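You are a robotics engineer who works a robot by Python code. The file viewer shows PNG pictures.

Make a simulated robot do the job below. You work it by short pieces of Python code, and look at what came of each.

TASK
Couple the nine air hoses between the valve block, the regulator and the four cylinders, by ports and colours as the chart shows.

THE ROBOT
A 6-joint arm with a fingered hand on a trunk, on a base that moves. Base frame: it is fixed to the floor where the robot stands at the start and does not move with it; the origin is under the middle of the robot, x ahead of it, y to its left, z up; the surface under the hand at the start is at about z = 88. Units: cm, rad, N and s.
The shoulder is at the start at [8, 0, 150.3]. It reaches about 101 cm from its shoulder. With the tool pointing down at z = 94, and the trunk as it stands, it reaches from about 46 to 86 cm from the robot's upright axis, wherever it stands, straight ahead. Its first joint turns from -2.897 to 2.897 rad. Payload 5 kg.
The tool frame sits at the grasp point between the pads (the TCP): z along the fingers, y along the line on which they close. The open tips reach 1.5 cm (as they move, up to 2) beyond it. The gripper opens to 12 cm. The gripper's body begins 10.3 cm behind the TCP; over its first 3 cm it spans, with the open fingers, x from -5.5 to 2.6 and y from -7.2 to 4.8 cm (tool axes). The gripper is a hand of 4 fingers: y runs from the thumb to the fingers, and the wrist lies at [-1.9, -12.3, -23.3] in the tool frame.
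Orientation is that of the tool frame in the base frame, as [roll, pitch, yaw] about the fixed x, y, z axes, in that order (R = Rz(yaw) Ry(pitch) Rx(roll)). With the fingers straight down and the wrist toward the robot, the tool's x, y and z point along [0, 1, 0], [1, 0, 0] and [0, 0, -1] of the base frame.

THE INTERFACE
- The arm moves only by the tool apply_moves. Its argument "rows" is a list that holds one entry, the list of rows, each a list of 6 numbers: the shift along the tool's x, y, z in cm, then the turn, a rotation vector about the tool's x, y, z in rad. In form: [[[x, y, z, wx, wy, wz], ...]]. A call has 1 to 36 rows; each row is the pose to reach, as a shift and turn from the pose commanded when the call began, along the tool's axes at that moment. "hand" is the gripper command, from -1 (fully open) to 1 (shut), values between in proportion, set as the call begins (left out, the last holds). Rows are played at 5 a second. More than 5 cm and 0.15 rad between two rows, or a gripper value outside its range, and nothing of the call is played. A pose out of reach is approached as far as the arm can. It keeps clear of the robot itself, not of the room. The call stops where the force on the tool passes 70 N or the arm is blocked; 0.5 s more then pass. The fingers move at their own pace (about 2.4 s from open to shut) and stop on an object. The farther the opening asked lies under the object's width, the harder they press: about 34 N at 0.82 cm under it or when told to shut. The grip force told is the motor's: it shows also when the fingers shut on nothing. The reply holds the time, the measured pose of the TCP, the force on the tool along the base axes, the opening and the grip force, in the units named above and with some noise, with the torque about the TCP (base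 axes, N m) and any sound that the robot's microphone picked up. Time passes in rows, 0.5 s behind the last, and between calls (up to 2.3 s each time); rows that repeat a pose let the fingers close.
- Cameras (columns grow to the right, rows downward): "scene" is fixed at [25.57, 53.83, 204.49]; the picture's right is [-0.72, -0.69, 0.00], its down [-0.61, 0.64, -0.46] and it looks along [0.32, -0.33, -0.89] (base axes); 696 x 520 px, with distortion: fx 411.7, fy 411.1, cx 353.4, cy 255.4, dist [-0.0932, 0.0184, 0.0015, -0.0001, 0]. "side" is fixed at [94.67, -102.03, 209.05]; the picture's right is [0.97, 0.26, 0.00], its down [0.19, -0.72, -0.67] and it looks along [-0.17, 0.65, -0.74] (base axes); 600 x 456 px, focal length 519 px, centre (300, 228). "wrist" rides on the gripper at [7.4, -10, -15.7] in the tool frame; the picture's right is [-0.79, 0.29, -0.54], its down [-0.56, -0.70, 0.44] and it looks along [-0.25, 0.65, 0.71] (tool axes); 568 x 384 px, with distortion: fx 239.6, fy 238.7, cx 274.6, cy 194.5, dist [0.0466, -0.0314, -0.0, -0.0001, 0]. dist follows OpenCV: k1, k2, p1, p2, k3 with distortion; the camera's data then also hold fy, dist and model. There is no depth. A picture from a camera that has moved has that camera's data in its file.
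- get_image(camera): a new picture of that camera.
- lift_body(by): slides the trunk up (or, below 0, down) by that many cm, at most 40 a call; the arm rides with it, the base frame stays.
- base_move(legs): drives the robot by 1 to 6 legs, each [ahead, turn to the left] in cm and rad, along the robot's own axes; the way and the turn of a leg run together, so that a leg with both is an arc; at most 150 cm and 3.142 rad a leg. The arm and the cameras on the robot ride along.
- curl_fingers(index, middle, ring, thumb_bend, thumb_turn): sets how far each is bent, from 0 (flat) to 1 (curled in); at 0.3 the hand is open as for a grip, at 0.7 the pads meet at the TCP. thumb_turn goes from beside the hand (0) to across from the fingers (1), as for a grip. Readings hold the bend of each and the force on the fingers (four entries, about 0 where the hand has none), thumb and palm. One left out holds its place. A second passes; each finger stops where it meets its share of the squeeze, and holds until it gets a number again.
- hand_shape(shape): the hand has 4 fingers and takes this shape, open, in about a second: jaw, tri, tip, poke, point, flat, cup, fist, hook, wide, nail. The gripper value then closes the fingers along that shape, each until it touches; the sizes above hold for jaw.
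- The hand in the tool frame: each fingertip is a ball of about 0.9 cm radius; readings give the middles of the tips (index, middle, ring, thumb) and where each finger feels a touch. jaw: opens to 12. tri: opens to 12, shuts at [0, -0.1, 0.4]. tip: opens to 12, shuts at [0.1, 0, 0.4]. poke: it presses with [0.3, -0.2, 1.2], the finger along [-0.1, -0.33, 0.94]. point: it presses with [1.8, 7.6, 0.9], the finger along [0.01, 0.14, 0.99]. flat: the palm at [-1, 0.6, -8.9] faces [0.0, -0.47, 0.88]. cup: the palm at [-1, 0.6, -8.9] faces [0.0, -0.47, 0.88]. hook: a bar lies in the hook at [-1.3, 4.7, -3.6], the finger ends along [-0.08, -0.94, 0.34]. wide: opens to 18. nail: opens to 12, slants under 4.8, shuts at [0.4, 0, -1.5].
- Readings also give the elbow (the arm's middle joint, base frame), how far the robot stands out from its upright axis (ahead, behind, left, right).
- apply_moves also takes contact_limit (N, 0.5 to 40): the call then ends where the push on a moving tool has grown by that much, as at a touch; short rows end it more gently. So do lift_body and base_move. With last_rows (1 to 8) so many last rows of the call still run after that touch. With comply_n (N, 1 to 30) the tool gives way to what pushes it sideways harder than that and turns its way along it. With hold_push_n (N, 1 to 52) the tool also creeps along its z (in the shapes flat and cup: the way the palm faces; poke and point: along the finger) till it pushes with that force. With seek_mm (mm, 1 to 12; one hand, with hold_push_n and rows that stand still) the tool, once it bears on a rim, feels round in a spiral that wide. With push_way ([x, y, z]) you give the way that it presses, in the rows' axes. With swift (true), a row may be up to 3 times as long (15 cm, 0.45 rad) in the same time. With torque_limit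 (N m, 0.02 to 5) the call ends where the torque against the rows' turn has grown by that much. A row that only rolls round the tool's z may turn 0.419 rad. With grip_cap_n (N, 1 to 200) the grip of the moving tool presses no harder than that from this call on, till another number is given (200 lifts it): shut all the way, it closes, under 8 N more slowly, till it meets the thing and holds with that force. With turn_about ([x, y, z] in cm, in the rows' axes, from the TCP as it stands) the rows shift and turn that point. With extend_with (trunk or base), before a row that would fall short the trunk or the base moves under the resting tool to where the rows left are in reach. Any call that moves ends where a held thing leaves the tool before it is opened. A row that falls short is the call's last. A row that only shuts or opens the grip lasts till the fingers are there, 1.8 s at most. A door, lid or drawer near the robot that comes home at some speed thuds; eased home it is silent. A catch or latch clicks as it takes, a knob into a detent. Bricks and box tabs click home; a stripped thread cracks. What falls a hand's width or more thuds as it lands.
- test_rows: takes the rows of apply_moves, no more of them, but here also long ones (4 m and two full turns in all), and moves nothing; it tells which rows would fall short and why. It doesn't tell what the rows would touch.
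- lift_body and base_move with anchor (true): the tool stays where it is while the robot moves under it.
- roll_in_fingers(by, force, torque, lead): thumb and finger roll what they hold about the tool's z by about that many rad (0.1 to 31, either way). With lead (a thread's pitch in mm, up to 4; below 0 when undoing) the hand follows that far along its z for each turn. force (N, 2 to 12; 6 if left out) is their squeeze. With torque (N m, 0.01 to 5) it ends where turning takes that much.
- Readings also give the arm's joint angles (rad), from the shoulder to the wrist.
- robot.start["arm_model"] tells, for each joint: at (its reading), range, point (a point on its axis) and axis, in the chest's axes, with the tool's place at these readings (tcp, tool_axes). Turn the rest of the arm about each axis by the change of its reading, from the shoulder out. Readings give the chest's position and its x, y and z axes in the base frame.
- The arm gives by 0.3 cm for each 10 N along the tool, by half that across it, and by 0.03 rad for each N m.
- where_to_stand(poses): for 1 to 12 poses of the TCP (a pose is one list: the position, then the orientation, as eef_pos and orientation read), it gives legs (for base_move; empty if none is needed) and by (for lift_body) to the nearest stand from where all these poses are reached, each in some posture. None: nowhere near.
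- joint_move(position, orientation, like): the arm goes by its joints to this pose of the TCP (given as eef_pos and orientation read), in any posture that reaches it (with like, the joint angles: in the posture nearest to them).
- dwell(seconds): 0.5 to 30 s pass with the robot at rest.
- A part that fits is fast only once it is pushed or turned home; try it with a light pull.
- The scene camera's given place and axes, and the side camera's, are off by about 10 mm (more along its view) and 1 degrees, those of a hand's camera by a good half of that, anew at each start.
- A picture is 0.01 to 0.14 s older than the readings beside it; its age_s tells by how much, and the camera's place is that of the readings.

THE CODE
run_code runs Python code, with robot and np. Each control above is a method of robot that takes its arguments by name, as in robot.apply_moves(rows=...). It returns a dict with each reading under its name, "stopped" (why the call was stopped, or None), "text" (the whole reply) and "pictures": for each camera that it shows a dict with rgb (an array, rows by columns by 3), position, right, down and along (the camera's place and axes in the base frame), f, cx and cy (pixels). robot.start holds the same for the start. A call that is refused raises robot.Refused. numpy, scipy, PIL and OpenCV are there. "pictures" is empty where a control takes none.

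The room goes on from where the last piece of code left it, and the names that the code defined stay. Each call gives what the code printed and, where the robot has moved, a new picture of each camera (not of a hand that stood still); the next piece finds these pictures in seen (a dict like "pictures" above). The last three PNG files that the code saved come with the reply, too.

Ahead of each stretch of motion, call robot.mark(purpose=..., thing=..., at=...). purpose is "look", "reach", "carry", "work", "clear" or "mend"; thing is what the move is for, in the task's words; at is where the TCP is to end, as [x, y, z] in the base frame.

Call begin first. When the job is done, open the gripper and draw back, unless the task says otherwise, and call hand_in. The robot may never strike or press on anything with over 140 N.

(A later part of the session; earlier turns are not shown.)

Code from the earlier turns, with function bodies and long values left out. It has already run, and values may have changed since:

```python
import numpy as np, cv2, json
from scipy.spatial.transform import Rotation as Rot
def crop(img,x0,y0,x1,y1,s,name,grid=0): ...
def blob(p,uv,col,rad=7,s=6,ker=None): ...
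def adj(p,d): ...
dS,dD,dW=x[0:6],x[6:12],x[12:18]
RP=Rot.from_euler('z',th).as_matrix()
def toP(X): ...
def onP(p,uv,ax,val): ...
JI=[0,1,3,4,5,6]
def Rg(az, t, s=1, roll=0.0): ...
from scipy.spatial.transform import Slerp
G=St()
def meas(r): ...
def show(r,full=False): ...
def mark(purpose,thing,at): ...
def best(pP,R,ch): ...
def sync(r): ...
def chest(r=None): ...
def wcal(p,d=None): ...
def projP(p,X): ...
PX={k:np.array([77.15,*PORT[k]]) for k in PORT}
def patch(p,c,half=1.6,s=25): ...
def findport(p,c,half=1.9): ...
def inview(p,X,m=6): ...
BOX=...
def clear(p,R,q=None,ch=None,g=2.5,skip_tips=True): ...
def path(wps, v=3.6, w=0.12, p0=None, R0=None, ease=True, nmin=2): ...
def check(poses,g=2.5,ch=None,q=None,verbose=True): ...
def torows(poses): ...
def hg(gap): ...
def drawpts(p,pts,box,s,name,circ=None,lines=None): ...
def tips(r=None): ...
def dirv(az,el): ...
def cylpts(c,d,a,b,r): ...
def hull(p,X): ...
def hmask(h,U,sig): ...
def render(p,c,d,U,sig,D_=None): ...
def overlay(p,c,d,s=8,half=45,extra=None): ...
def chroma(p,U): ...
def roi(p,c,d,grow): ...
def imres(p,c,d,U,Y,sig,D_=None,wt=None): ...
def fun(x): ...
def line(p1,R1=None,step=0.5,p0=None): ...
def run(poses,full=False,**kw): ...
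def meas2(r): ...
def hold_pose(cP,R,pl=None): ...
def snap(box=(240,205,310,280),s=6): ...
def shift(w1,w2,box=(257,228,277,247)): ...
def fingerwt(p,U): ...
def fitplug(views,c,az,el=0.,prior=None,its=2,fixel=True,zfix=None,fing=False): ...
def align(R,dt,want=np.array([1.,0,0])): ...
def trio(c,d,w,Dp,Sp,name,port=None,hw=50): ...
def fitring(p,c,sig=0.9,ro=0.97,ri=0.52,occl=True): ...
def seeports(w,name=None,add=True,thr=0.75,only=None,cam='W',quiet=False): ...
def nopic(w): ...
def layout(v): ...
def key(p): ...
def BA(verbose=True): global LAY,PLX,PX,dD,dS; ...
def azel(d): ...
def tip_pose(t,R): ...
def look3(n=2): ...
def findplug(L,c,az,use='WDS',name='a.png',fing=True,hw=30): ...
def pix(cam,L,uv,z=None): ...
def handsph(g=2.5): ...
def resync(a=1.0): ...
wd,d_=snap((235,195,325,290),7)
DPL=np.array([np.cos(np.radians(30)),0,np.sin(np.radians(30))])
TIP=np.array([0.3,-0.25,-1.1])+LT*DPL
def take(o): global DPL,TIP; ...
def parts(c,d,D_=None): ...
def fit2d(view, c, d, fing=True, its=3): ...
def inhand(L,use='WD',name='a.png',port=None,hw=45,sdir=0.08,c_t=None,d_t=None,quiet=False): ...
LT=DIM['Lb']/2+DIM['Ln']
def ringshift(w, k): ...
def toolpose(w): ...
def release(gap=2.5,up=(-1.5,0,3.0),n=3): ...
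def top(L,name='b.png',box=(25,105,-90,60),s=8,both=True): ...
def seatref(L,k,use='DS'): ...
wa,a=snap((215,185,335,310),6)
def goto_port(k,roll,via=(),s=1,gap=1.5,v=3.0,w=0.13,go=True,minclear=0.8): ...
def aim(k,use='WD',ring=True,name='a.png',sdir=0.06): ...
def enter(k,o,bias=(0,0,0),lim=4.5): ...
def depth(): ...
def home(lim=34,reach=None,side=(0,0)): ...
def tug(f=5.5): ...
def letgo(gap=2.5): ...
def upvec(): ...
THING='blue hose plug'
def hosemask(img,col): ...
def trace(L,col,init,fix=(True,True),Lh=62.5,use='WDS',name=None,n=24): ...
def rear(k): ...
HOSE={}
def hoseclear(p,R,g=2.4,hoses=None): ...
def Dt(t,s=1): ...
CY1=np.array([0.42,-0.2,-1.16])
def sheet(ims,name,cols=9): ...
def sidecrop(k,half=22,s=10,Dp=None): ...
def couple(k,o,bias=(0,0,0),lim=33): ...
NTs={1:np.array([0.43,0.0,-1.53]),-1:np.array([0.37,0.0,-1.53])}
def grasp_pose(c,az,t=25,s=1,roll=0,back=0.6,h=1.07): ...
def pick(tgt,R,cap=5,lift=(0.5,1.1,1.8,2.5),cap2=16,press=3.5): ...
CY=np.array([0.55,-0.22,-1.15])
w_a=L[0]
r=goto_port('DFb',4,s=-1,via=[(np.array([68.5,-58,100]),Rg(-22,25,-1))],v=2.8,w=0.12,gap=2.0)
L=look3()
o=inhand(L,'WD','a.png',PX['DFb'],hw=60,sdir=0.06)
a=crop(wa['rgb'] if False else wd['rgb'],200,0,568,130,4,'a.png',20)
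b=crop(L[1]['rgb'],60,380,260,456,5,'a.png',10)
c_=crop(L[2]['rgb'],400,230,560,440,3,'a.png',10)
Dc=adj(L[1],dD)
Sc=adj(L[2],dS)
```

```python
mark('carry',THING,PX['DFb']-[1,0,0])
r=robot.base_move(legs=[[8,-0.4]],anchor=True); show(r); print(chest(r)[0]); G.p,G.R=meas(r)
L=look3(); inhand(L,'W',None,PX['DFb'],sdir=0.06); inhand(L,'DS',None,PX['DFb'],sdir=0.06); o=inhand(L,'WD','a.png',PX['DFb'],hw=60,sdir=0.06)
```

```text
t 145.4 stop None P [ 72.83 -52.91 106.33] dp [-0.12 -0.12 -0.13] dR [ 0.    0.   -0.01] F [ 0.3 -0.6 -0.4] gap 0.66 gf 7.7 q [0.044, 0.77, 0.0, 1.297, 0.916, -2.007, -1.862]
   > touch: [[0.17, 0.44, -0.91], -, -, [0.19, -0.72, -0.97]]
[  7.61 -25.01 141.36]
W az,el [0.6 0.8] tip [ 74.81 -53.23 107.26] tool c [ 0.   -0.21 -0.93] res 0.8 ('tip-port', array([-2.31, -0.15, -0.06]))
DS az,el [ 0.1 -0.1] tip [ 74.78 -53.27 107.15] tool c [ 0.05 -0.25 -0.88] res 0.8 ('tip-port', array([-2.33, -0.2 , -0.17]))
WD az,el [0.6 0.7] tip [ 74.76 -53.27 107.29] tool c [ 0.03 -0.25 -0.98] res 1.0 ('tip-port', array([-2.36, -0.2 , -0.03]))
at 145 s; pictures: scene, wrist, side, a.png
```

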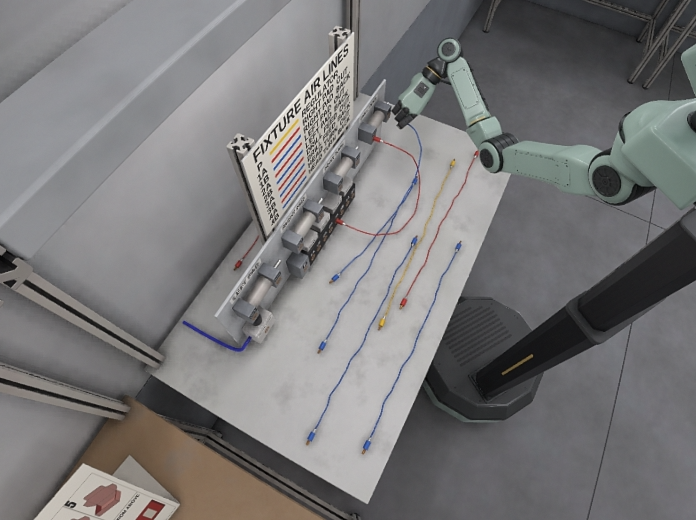

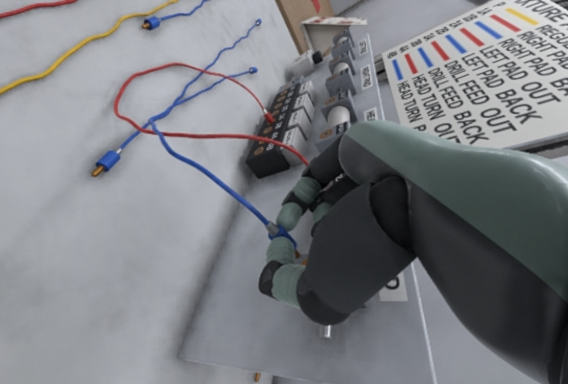

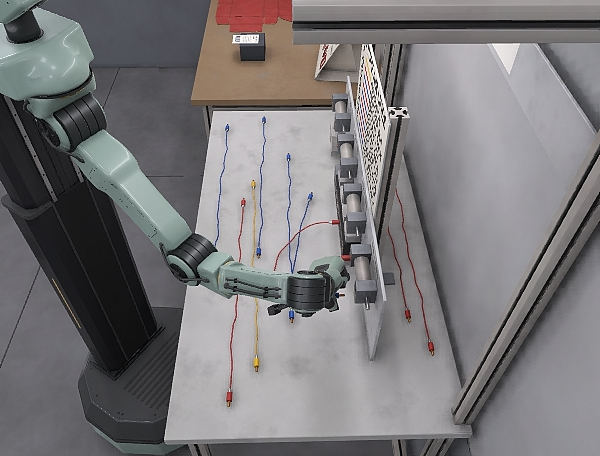

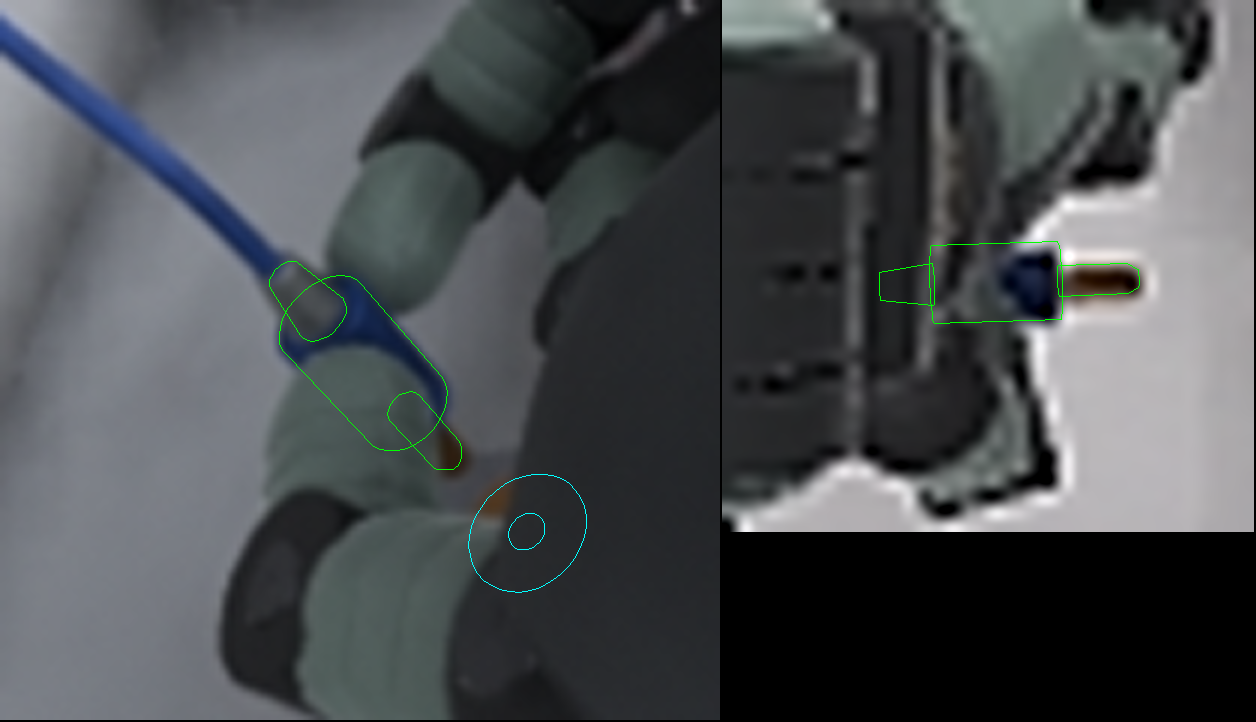

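```python
o=(o[0],o[1],np.array([74.78,-53.26,107.22]),dirv(np.radians(0.4),np.radians(0.4)))
take(o); port=PX['DFb']; Rin=align(G.R,DPL)
mark('work',THING+' into DRILL FEED BACK',port-[1,0,0])
ps=path([(tip_pose(port-[0.6,0,0],Rin),Rin)],v=0.7); check(ps,1); check([(tip_pose(port+[2.5,0,0],Rin),Rin)],1)
r=run(ps)
L=look3(); inhand(L,'W',None,port,sdir=0.04); inhand(L,'DS',None,port,sdir=0.04); o=inhand(L,'WD','a.png',port,hw=60,sdir=0.04)
```

```text
TIP [-2.21 -0.16  0.04] DPL [-0.92  0.04  0.39] t 23.2
rows 5 ikerr 0.01 clear (0.9, 'rDIP', 'cylDF', 4) maxdq 0.02 qmin [ 0.02  0.77  1.23  0.9  -2.01 -1.87] qmax [ 0.04  0.81  1.3   0.92 -1.98 -1.86]
rows 1 ikerr 0.01 clear (-1.0, 'mDIP', 'capDFb', 0) maxdq 0.21 qmin [-0.    0.77  1.09  0.87 -2.01 -1.91] qmax [ 0.04  0.88  1.3   0.92 -1.91 -1.86]
t 146.9 stop None P [ 74.31 -52.69 106.4 ] dp [-0.17  0.09 -0.11] dR [-0.  0. -0.] F [-0.9 -0.1  0.4] gap 0.66 gf 8.2 q [0.023, 0.805, 0.0, 1.234, 0.895, -1.976, -1.868]
   > touch: [[0.19, 0.53, -0.96], -, -, [0.15, -0.81, -1.05]]
   > joints allow a turn about the tool's z of: [3.491, 0.0]
W az,el [0.7 1. ] tip [ 76.51 -53.04 107.35] tool c [-0.12 -0.22 -0.88] res 1.0 ('tip-port', array([-0.6 ,  0.03,  0.03]))
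DS az,el [-0.1  0. ] tip [ 76.43 -53.04 107.33] tool c [-0.04 -0.19 -0.93] res 0.8 ('tip-port', array([-0.69,  0.03,  0.  ]))
WD az,el [0.7 1. ] tip [ 76.48 -53.06 107.38] tool c [-0.1  -0.24 -0.92] res 0.9 ('tip-port', array([-0.63,  0.01,  0.05]))
at 147 s; pictures: scene, wrist, side, a.png
```

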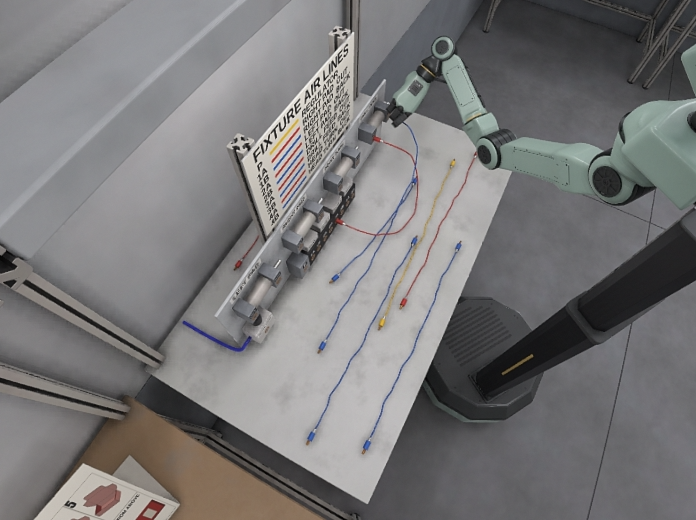

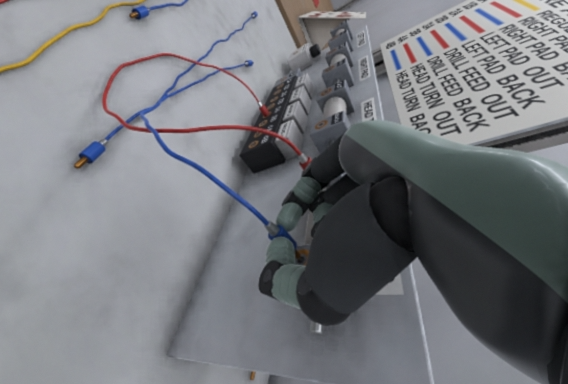

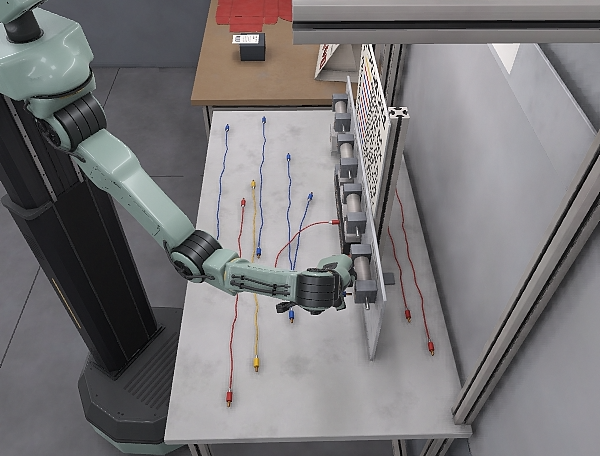

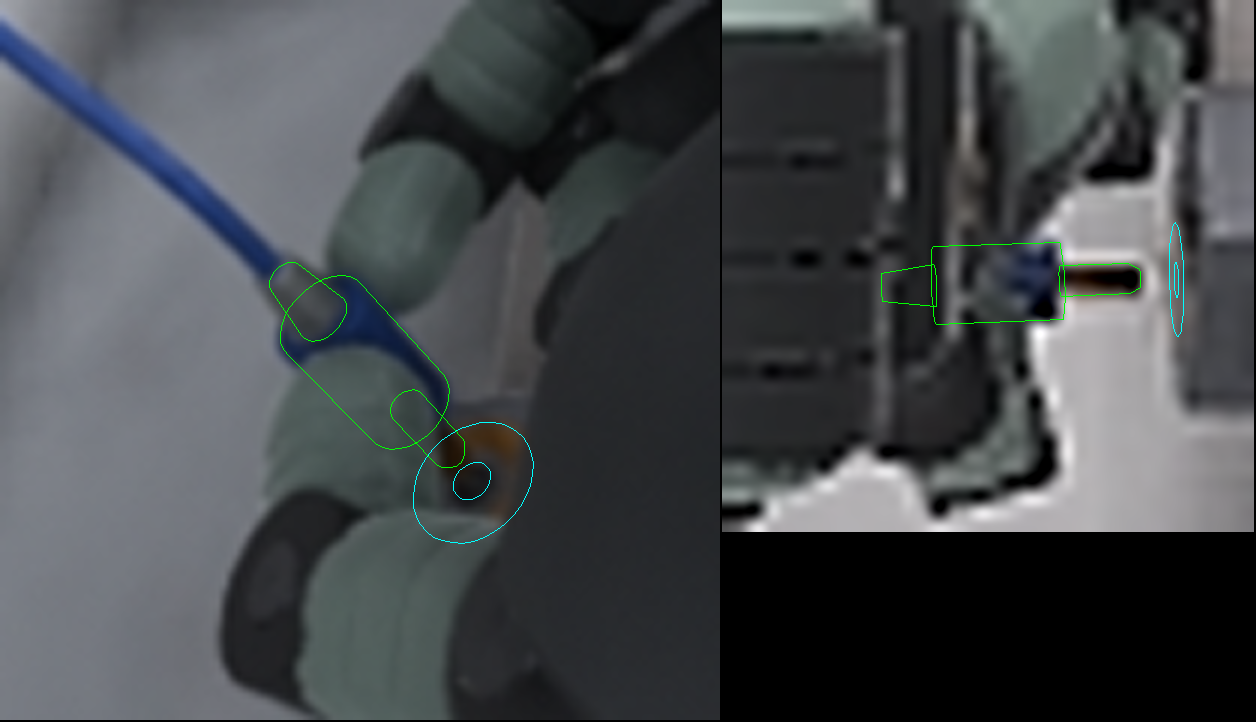

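```python
def held(r=None):
    r=r or G.last; return r['finger_gap']>0.15 and min(r['finger forces'][0],r['finger forces'][4])>1.5
def enter(k,o,bias=(0,0,0),lim=3.5):
    take(o); port=PX[k]+np.array(bias); Rin=align(G.R,DPL); G.e0=toP(G.last['eef_pos']); G.gap=port[0]-o[2][0]; G.tip0=G.e0+RP.T@Rot.from_euler('xyz',G.last['orientation']).as_matrix()@TIP
    mark('work',f'{THING} into {k}',port-[1,0,0])
    a=tip_pose(port-[0.25,0,0],Rin); n=max(int(np.ceil(np.linalg.norm(a-G.p)/0.4)),2); sl=Slerp([0,1],Rot.from_matrix([G.R,Rin]))
    ps=[]
    for i in range(1,n+1):
        f=i/n; g=min(1,f*1.5); t0=o[2]; t=np.r_[t0[0]+f*(port[0]-0.25-t0[0]),t0[1:]+g*(port[1:]-t0[1:])]; R=sl(g).as_matrix(); ps.append((tip_pose(t,R),R))
    ps+=[(tip_pose(port+[-0.25+0.12*i,0,0],Rin),Rin) for i in range(1,9)]
    r=run(ps,hand=1.0,grip_cap_n=20,contact_limit=lim); print('   finger forces',r['finger forces']); return depth()
def home(lim=34,reach=None,side=(0,0)):
    F0=toP(G.last['wrist_force']); dp=depth(); tot=reach or (1.85-dp+(lim+F0[0])/27)
    xs=[0.08,0.16,0.26,0.38] if F0[0]>-4 else [0.1]
    while xs[-1]<tot: xs.append(min(xs[-1]+0.25,tot))
    r=run([(G.p+[x_,*side],G.R) for x_ in xs],hand=1.0,grip_cap_n=200,contact_limit=float(min(40,lim+min(F0[0],0)))); depth(); print('   finger forces',r['finger forces'])
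    return 'snap' in r['text']
def couple(k,o,bias=(0,0,0),lim=33):
    dp=enter(k,o,bias); ok=False
    if dp>0.22 and held():
        ok=home(lim); print('SNAP',ok)
        if ok and held(): f=tug(); print('pull',round(f,1))
    w_,a=snap((225,190,325,290),5); sheet([a,sidecrop(k)],'tmp.png')
    return ok
o=(o[0],o[1],np.array([76.47,-53.05,107.35]),dirv(0.005,0.008))
ok=couple('DFb',o)
```

```text
TIP [-2.33 -0.11  0.02] DPL [-0.92  0.04  0.38] t 22.6
t 149.2 stop stopped in row 9: the force on the tool changed by as much as was asked; the commanded pose now lies on the row's line, as far along as the tool got P [ 75.65 -52.78 106.44] dp [ 0.    0.03 -0.02] dR [ 0.   -0.01  0.  ] F [ 0.5 -1.   0.3] gap 0.64 gf 16.7 q [0.014, 0.829, 0.0, 1.185, 0.885, -1.953, -1.881]
   > touch: [[0.22, 0.44, -0.81], -, -, [0.18, -0.76, -0.95]]
   > joints allow a turn about the tool's z of: [3.491, 0.0]
   > stopped in row 9: the force on the tool changed by as much as was asked; the commanded pose now lies on the row's line, as far along as the tool got
   finger forces [12.9, 0.1, 0.0, 0.1, 14.2, 0.1]
   depth 0.69
   depth 0.69
t 152.5 stop stopped in row 13: the force on the tool changed by as much as was asked; the commanded pose now lies on the row's line, as far along as the tool got P [ 76.53 -52.61 106.52] dp [0.   0.2  0.06] dR [-0.01 -0.02  0.02] F [-10.8   3.    2.6] gap 0.53 gf 34.2 q [0.003, 0.853, 0.0, 1.129, 0.876, -1.93, -1.92]
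   > touch: [[0.06, 0.46, -0.85], [-2.23, 1.59, -3.59], -, [0.24, -0.86, -0.85]]
   > joints allow a turn about the tool's z of: [3.665, -0.175]
   > heard: snap
   > stopped in row 13: the force on the tool changed by as much as was asked; the commanded pose now lies on the row's line, as far along as the tool got
   depth 1.56
   finger forces [30.8, 8.3, 0.1, 0.0, 30.4, 0.0]
SNAP True
t 153.1 stop None P [ 76.48 -52.63 106.52] dp [0.75 0.18 0.06] dR [-0.01 -0.02  0.02] F [5.7 0.4 3.1] gap 0.52 gf 34.2 q [0.005, 0.846, 0.0, 1.15, 0.88, -1.937, -1.908]
   > touch: [[0.02, 0.5, -0.79], [-2.2, 1.59, -3.55], -, [0.09, -0.86, -0.78]]
   > joints allow a turn about the tool's z of: [3.491, -0.175]
   depth 1.52
pull 5.7
at 153 s; pictures: scene, wrist, side, tmp.png
```

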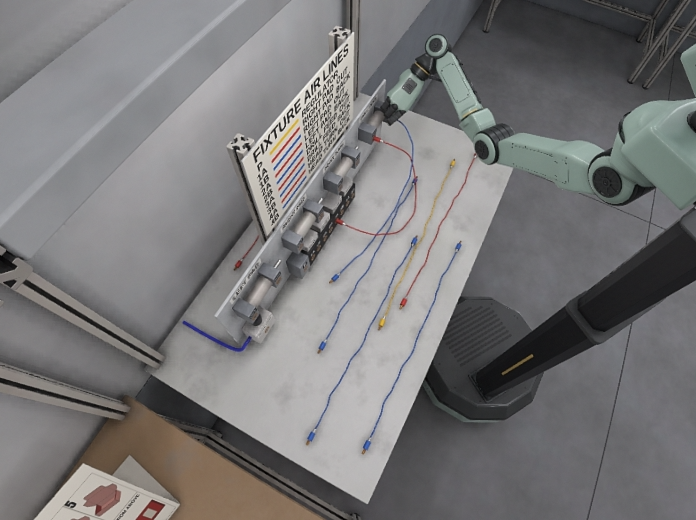

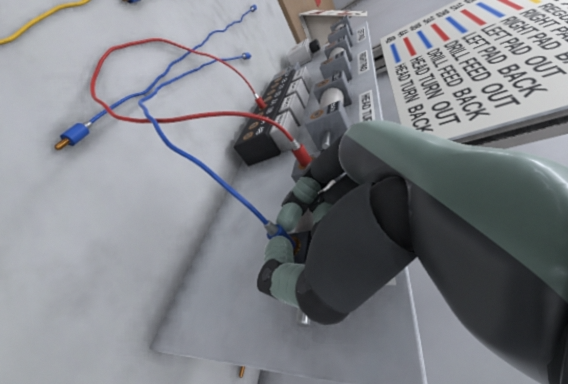

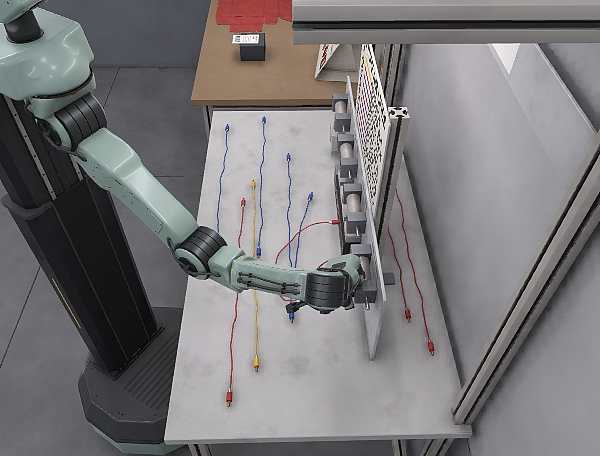

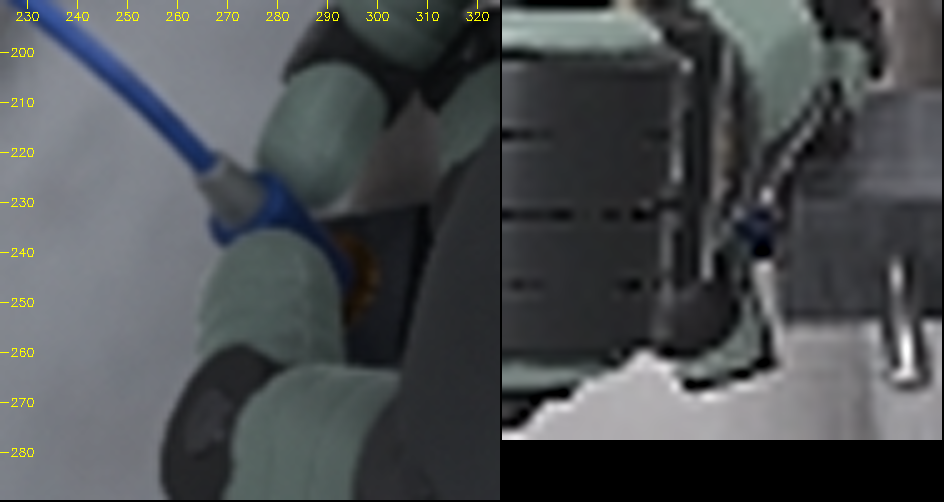

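```python
import inspect, types
fs=[k for k,v in globals().items() if isinstance(v,types.FunctionType)]
L=look3()
from PIL import Image
Image.fromarray(L[1]['rgb']).resize((1392,1040),Image.BICUBIC).save('d.png')
Image.fromarray(L[2]['rgb']).resize((1200,912),Image.BICUBIC).save('s.png')
Image.fromarray(L[0]['rgb']).resize((1136,768),Image.BICUBIC).save('w.png')
print(BOX); print(G.p,G.R); print({k:v for k,v in G.last.items() if k not in('pictures','text')})
```

```text
{'table': (32.4, 103.4, -79.5, 50, 84, 88.07), 'panel': (82.2, 83, -60.6, 31, 88, 114.8), 'chart': (82.3, 87, -37.6, 9, 88, 146), 'valve': (77.08, 82.3, -29.5, 5.5, 90.8, 98.0), 'reg': (77.15, 82.3, 20, 28.5, 90, 101), 'wall': (104.3, 110, -200, 200, 0, 250), 'postR': (100, 104, -78.6, -74.5, 88, 220), 'postL': (100, 104, 44, 48.5, 88, 220), 'supply': (81, 104, 28, 34.5, 88, 94.5), 'cylLP': (77.5, 82.3, np.float64(9.516857915203094), np.float64(25.481267928219985), 107.2, 111.6), 'cylRP': (77.5, 82.3, np.float64(-12.936391574627184), np.float64(3.0280184383897115), 107.2, 111.6), 'cylHT': (77.5, 82.3, np.float64(-35.38964106445745), np.float64(-19.425231051440562), 107.2, 111.6), 'cylDF': (77.5, 82.3, np.float64(-57.84289055428773), np.float64(-41.87848054127084), 107.2, 111.6), 'capLPo': (77.08, 82.3, np.float64(23.931267928219984), np.float64(27.031267928219986), 105.7, 110.75), 'capLPb': (77.08, 82.3, np.float64(12.766857915203092), np.float64(15.866857915203093), 105.7, 110.75), 'capRPo': (77.08, 82.3, np.float64(1.4780184383897115), np.float64(4.578018438389711), 105.7, 110.75), 'capRPb': (77.08, 82.3, np.float64(-9.686391574627184), np.float64(-6.586391574627183), 105.7, 110.75), 'capHTo': (77.08, 82.3, np.float64(-20.975231051440563), np.float64(-17.87523105144056), 105.7, 110.75), 'capHTb': (77.08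, 82.3, np.float64(-32.13964106445745), np.float64(-29.039641064457452), 105.7, 110.75), 'capDFo': (77.08, 82.3, np.float64(-43.42848054127084), np.float64(-40.32848054127084), 105.7, 110.75), 'capDFb': (77.08, 82.3, np.float64(-54.59289055428773), np.float64(-51.49289055428773), 105.7, 110.75), 'valves': (77.6, 82.3, -29, 0, 98, 101)}
[ 75.73 -52.81 106.46] [[-0.92  0.04  0.38]
 [ 0.07  1.    0.05]
 [-0.38  0.07 -0.92]]
{'stopped': None, 't': 153.1, 'eef_pos': [88.38, -28.42, 106.52], 'orientation': [3.07, 0.41, -2.904], 'wrist_force': [5.4, 2.0, 3.1], 'moment': [-0.03, 0.01, 0.03], 'finger_gap': 0.52, 'finger_force': 34.2, 'shape': 'nail', 'bend': [0.74, 1.0, 1.0, 0.48, 1.0], 'finger forces': [29.5, 2.5, 0.0, 0.1, 29.8, 0.0], 'fingertips': [[0.53, 1.1, -1.46], [-1.11, -0.15, -6.94], [-3.27, -0.54, -7.87], [0.37, -1.54, -1.68]], 'touch': [[0.02, 0.5, -0.79], [-2.2, 1.59, -3.55], None, [0.09, -0.86, -0.78]], 'joint angles': [0.005, 0.846, 0.0, 1.15, 0.88, -1.937, -1.908], 'elbow': [53.58, -34.01, 117.36], "joints allow a turn about the tool's z of": [3.491, -0.175], 'trunk travel left (down, up)': [-69.3, 14.7], 'robot x, y, heading': [14.08, -21.6, -0.298], 'stands out': [78.9, 29.6, 33.8, 33.8], 'chest position': [14.54, -21.67, 141.33], 'chest axes': [[0.9559, -0.2937, -0.0005], [0.2937, 0.9559, -0.0005], [0.0006, 0.0003, 1.0]]}
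at 153 s; pictures: d.png, s.png, w.png
```

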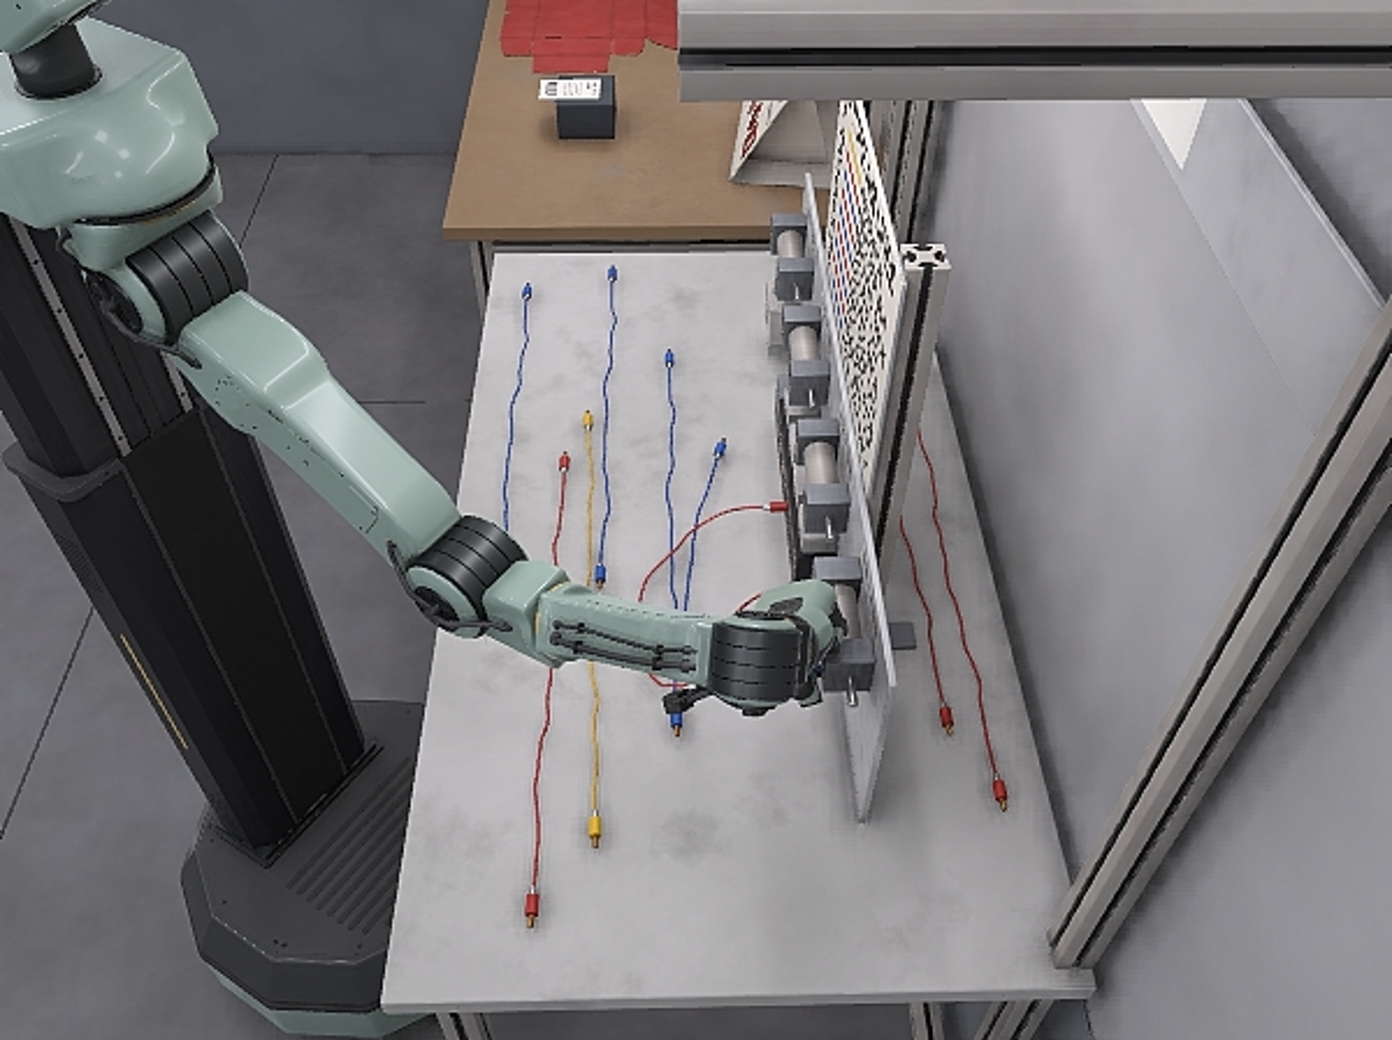

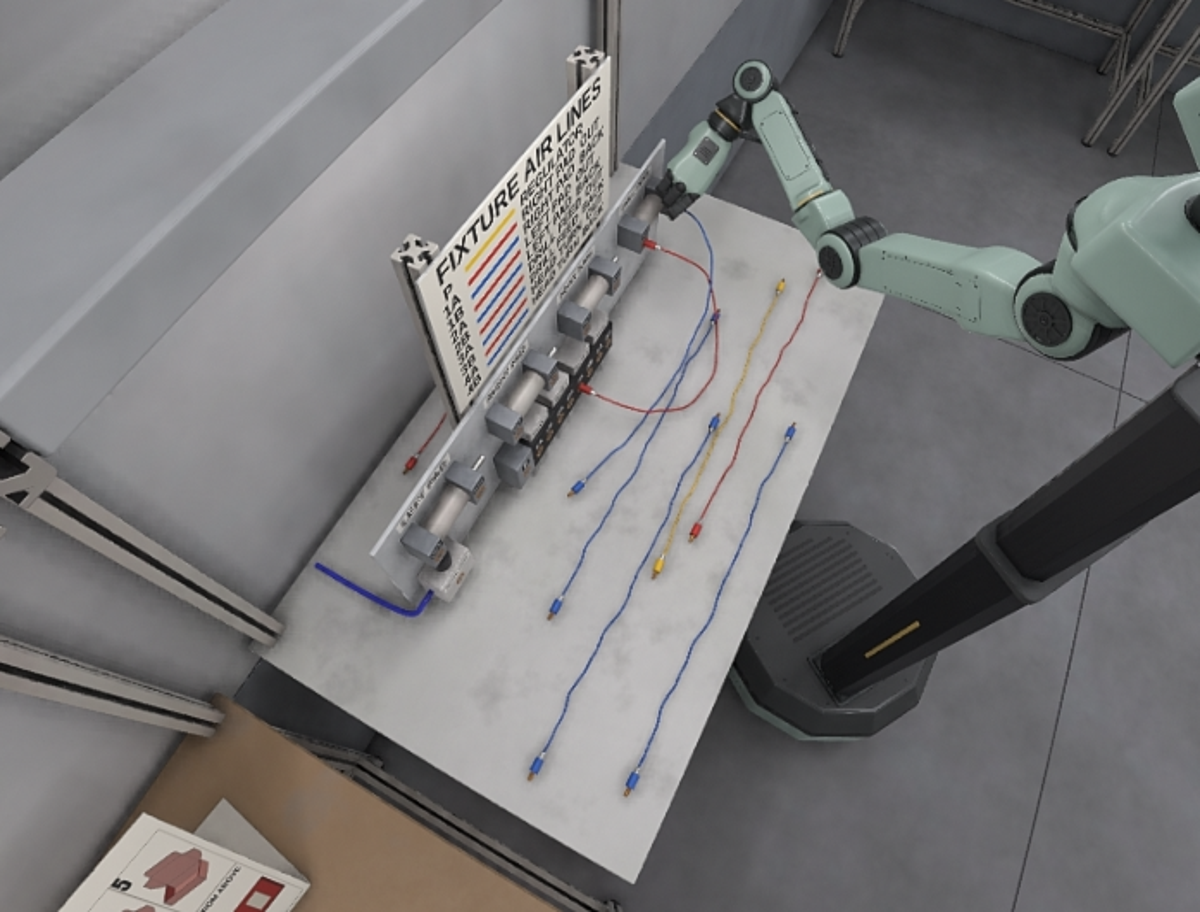

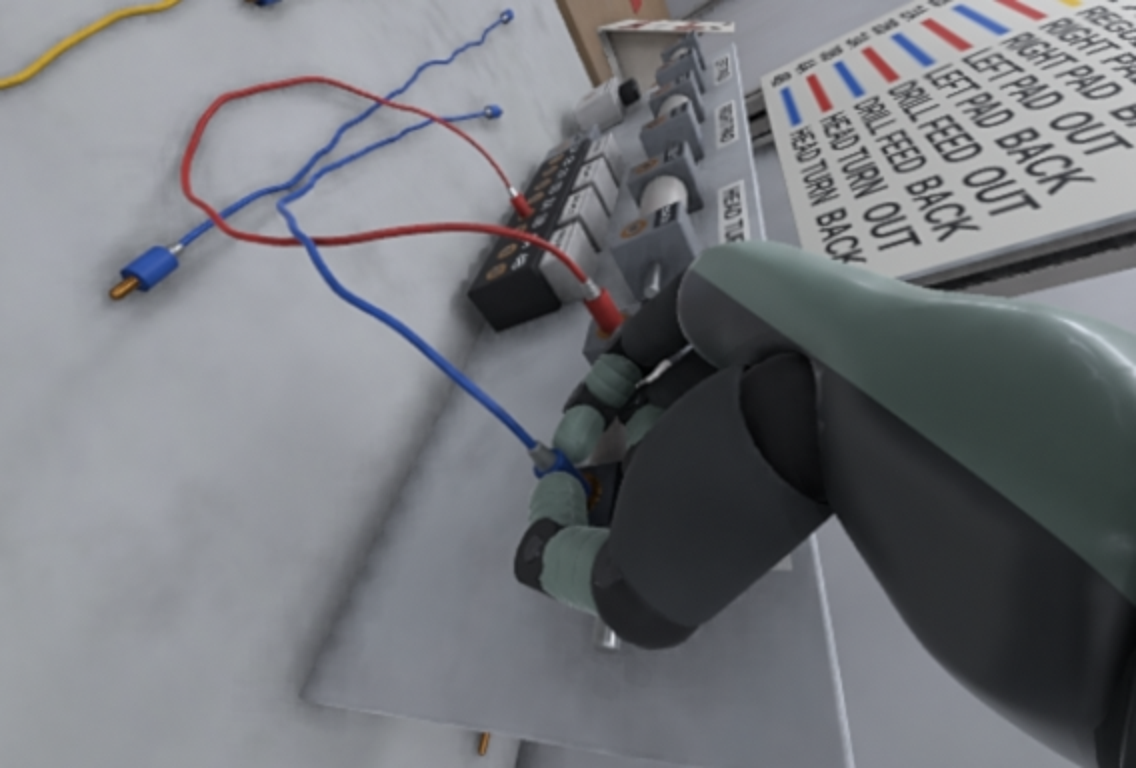

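```python
print(fs)
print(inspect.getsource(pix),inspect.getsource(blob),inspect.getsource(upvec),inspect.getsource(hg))
print(pix('D',L,(360,224)),pix('S',L,(289,244)))
c,az=findplug(L,(68.5,8.5),75,'SD')
print(NTs,LT,HOSE.keys(),JI)
for j in robot.start['arm_model']['joints'] if 'joints' in robot.start['arm_model'] else robot.start['arm_model']: print(j)
```

```text
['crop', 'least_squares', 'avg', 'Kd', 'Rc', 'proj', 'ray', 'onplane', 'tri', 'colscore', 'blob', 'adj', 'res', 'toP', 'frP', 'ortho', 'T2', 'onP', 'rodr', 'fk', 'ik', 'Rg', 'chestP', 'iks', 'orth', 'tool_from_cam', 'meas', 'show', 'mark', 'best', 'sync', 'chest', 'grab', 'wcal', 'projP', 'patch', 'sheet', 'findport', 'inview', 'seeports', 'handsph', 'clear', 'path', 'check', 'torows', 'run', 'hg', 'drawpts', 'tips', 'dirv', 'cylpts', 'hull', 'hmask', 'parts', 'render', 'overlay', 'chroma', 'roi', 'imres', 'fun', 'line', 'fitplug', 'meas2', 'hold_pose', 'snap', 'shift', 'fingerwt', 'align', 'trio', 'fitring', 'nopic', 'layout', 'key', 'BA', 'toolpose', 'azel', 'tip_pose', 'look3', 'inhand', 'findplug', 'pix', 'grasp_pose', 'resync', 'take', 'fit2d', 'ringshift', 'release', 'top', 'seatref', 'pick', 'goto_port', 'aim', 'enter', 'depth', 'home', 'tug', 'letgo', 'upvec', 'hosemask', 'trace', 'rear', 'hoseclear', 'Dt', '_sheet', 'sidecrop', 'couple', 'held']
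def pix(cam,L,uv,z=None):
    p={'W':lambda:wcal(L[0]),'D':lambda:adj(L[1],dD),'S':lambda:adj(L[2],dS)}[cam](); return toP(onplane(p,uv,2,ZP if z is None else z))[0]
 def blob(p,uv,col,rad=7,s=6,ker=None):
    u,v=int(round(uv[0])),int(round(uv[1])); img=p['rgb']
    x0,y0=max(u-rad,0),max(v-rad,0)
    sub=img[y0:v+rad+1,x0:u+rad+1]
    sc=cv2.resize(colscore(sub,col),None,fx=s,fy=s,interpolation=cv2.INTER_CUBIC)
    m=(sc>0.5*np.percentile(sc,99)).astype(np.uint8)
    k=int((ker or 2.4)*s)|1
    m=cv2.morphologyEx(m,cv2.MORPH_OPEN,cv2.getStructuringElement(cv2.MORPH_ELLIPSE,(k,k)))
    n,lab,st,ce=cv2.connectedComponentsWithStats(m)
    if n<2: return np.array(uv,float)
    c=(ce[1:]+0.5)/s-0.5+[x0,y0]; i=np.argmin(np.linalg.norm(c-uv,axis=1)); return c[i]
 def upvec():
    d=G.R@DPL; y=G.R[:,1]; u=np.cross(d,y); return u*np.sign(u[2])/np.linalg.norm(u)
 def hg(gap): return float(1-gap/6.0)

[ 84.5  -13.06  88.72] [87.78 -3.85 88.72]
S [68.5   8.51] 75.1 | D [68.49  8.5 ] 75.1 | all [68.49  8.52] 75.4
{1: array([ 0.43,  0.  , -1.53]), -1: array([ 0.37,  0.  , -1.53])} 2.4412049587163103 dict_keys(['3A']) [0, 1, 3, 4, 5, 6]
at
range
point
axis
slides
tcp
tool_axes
at 153 s; pictures: a.png
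```

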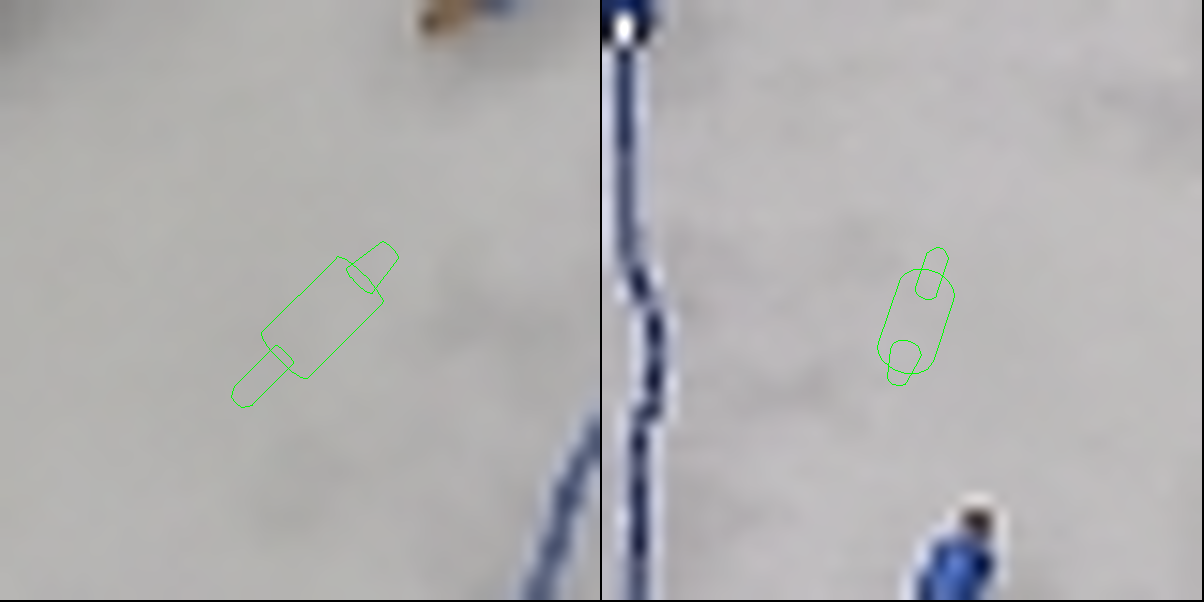

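```python
c0=pix('D',L,(310.3,196.4)); print(c0,pix('S',L,(334.7,278.2)))
c,az=findplug(L,c0,75,'SD')
print(robot.start['arm_model']['range'])
top(L,'b.png',box=(25,105,-90,60),s=8)
```

```text
[69.14 -0.18 88.72] [68.83 -0.11 88.72]
S [68.98 -0.33] 74.3 | D [68.96 -0.41] 71.9 | all [68.97 -0.35] 73.4
[[-2.86234, 2.86234], [-1.15192, 2.16421], [0.0, 0.0], [0.03491, 2.56563], [-2.86234, 2.86234], [-2.00713, 2.00713], [-3.00197, 3.00197]]
at 153 s; pictures: a.png, b.png
```

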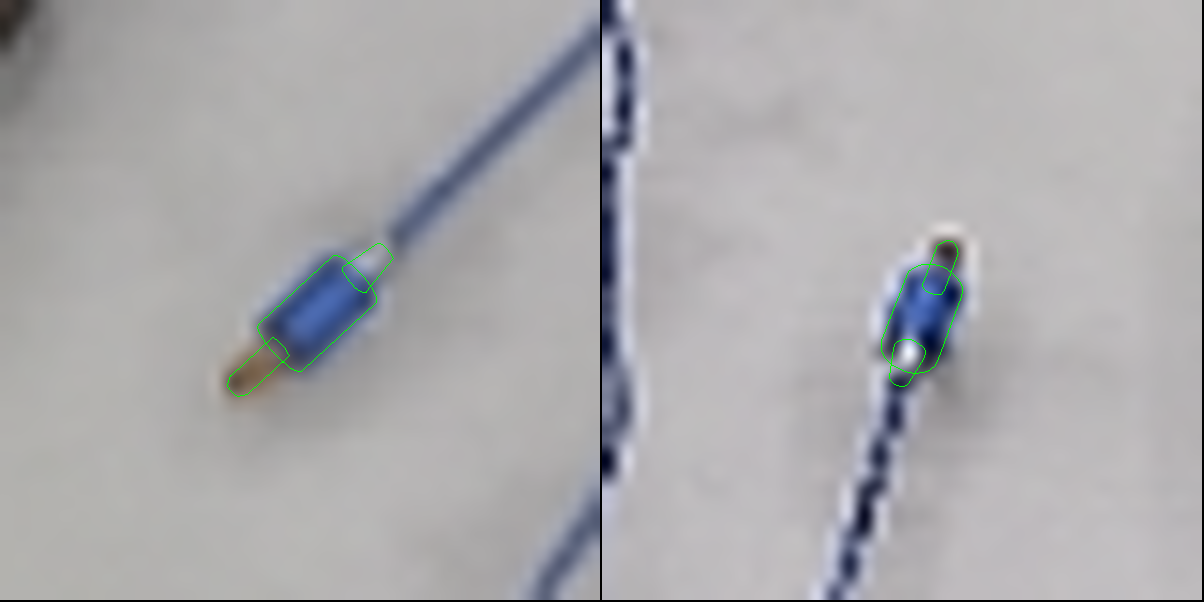

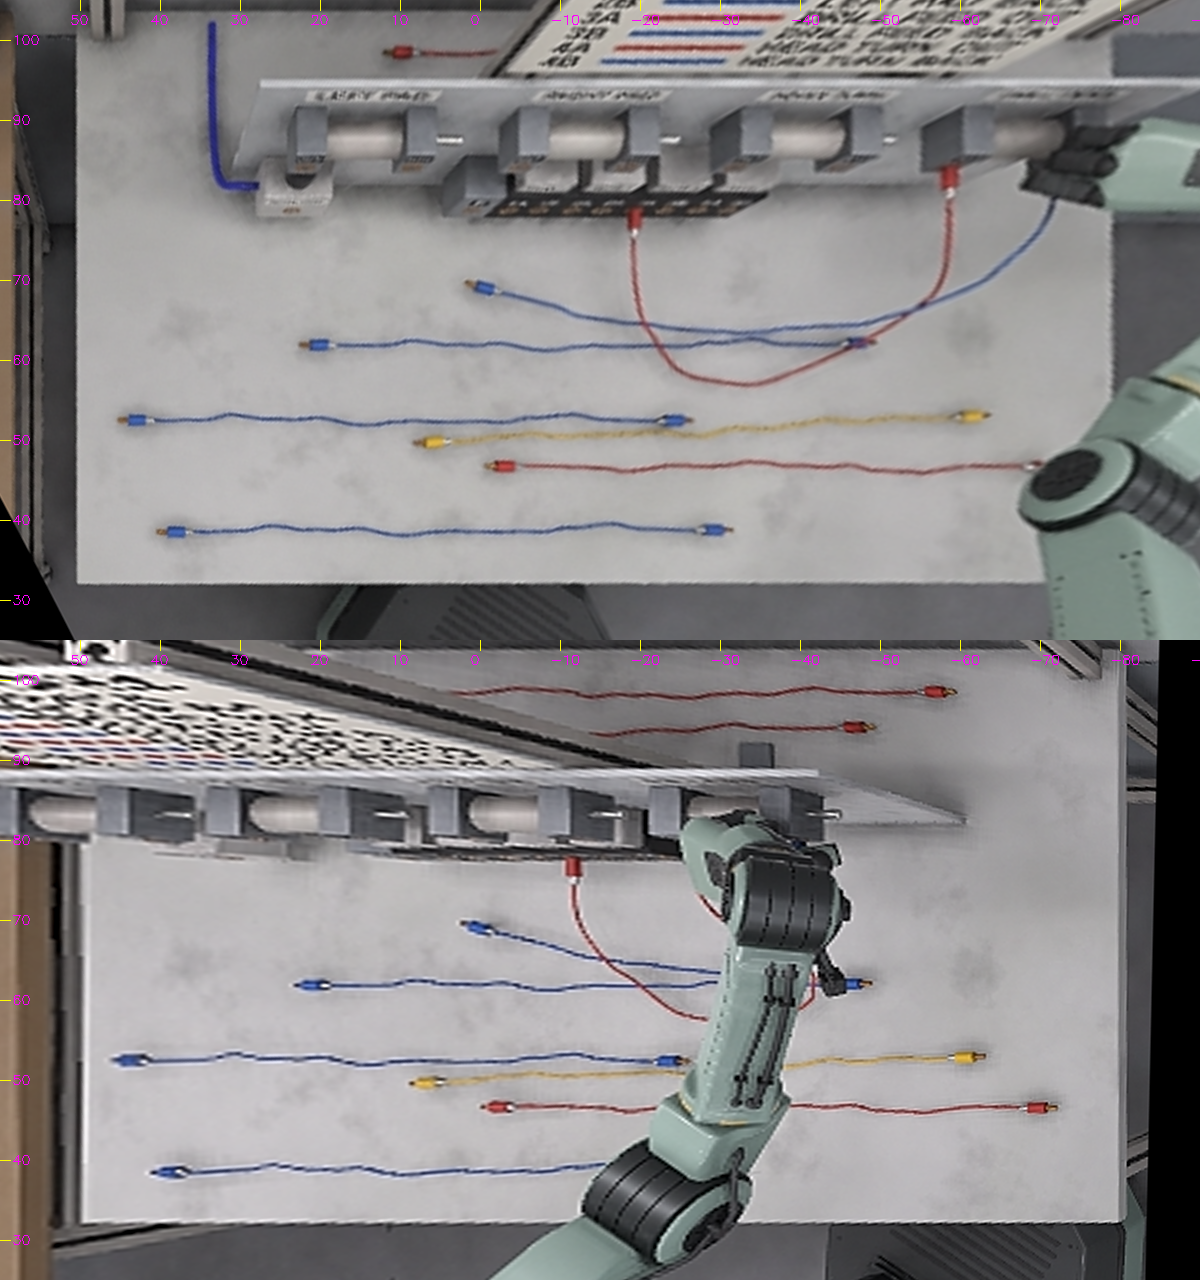

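```python
ch=chest()
tgt,Rk=grasp_pose(c,az,t=24,s=1,back=0.6)
print('pick',tgt,best(tgt,Rk,ch),clear(tgt,Rk))
CY=CY1.copy() if 'CY1' in globals() else np.array([0.42,-0.2,-1.16])
def portpose(k,roll,t=24,s=1,dp=1.45):
    cy=np.array([0.42,-0.2,-1.16]) if s==1 else np.array([0.55,-0.22,-1.15]); d=Dt(t,s); tip=cy+(0.6+LT)*d; R=Rg(0,t,s,roll); return PX[k]+[dp,0,0]-R@tip,R
for k,roll in [('3B',28),('4A',28),('4B',28),('HTo',0),('HTb',0),('2B',-28)]:
    p,R=portpose(k,roll); print(k,best(p,R,ch),clear(p,R,g=1.2))
R0=G.R.copy(); p0=G.p.copy()
for wp in ([(p0+[-1.5,0,2.2],R0),(p0+[-6,4,6],None),(np.array([66,-25,113.]),None),(tgt+[-1.5,-1,9],Rk),(tgt+[0,0,2.5],Rk)],):
    ps=path(wp,v=4.0,w=0.13); e,wst,qs=check(ps,2.5); print(qs.round(2))
print(robot.test_rows(rows=[torows(ps[:36])])['text'])
```

```text
pick [68.87 -0.7  87.57] (array([-1.09,  0.19,  1.68, -0.22, -1.14,  0.95]), 'elbow', array([ 24., -24., 102.])) (0.3, 'tIP', 'table')
3B (array([-0.81,  0.39,  1.63, -0.26, -1.72,  1.94]), 'elbow', array([ 33., -25., 105.])) (0.5, 'cam', 'cylHT')
4A (array([-0.73,  0.37,  1.66, -0.24, -1.71,  1.87]), 'elbow', array([ 32., -27., 105.])) (0.4, 'cam', 'cylHT')
4B (array([-0.66,  0.36,  1.67, -0.21, -1.7 ,  1.81]), 'elbow', array([ 32., -28., 105.])) (0.4, 'cam', 'cylHT')
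HTo (array([-1.01,  0.57,  1.65, -0.84, -1.98,  1.68]), 'elbow', array([ 37., -19., 109.])) (1.2, 'iDIP', 'cylHT')
HTb (array([-0.8 ,  0.5 ,  1.78, -0.77, -1.91,  1.52]), 'elbow', array([ 37., -25., 107.])) (1.2, 'iDIP', 'cylHT')
2B (array([-1.22,  0.68,  0.8 , -1.17, -1.79,  2.16]), 'elbow', array([ 37., -13., 112.])) (0.7, 'cam', 'capRPo')
rows 21 ikerr 2.24 clear (1.1, 'rDIP', 'cylDF', 0) maxdq 0.21 qmin [-1.09  0.2   1.15 -0.21 -2.01 -1.91] qmax [ 0.04  0.85  2.26  1.01 -1.21  0.93]
[[ 0.    0.85  1.15  0.88 -1.94 -1.91]
 [ 0.02  0.83  1.22  0.9  -1.98 -1.85]
 [ 0.03  0.81  1.33  0.94 -2.01 -1.73]
 [ 0.04  0.75  1.51  0.99 -2.01 -1.53]
 [ 0.02  0.69  1.65  1.01 -2.01 -1.33]
 [-0.01  0.63  1.78  1.   -2.01 -1.15]
 [-0.06  0.57  1.9   0.97 -1.99 -0.98]
 [-0.12  0.51  2.    0.92 -1.96 -0.82]
 [-0.2   0.47  2.09  0.85 -1.93 -0.67]
 [-0.28  0.43  2.16  0.76 -1.9  -0.51]
 [-0.37  0.4   2.21  0.65 -1.87 -0.36]
 [-0.47  0.37  2.25  0.53 -1.84 -0.21]
 [-0.58  0.34  2.26  0.41 -1.79 -0.07]
 [-0.69  0.31  2.25  0.28 -1.73  0.06]
 [-0.79  0.28  2.22  0.17 -1.66  0.2 ]
 [-0.88  0.25  2.17  0.07 -1.6   0.34]
 [-0.96  0.23  2.11 -0.03 -1.53  0.49]
 [-1.02  0.22  2.03 -0.11 -1.47  0.66]
 [-1.07  0.21  1.94 -0.18 -1.41  0.83]
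 [-1.09  0.2   1.85 -0.21 -1.33  0.9 ]
 [-1.09  0.2   1.77 -0.21 -1.25  0.92]
 [-1.09  0.2   1.73 -0.21 -1.21  0.93]]
would fall short: row 3, 4 (row 3: joint 5 at its end (1 is at the shoulder); short by 3.9 cm and 0.105 rad; another posture of the arm reaches the last pose; with extend_with the robot looks for a place from which the rows are in reach)
fingertips at the last pose, as now bent (base frame): [[67.2, 19.0, 91.3], [65.9, 15.3, 95.6], [65.6, 12.9, 95.6], [64.6, 18.8, 91.4]]
at 153 s; pictures: scene, wrist, side
```

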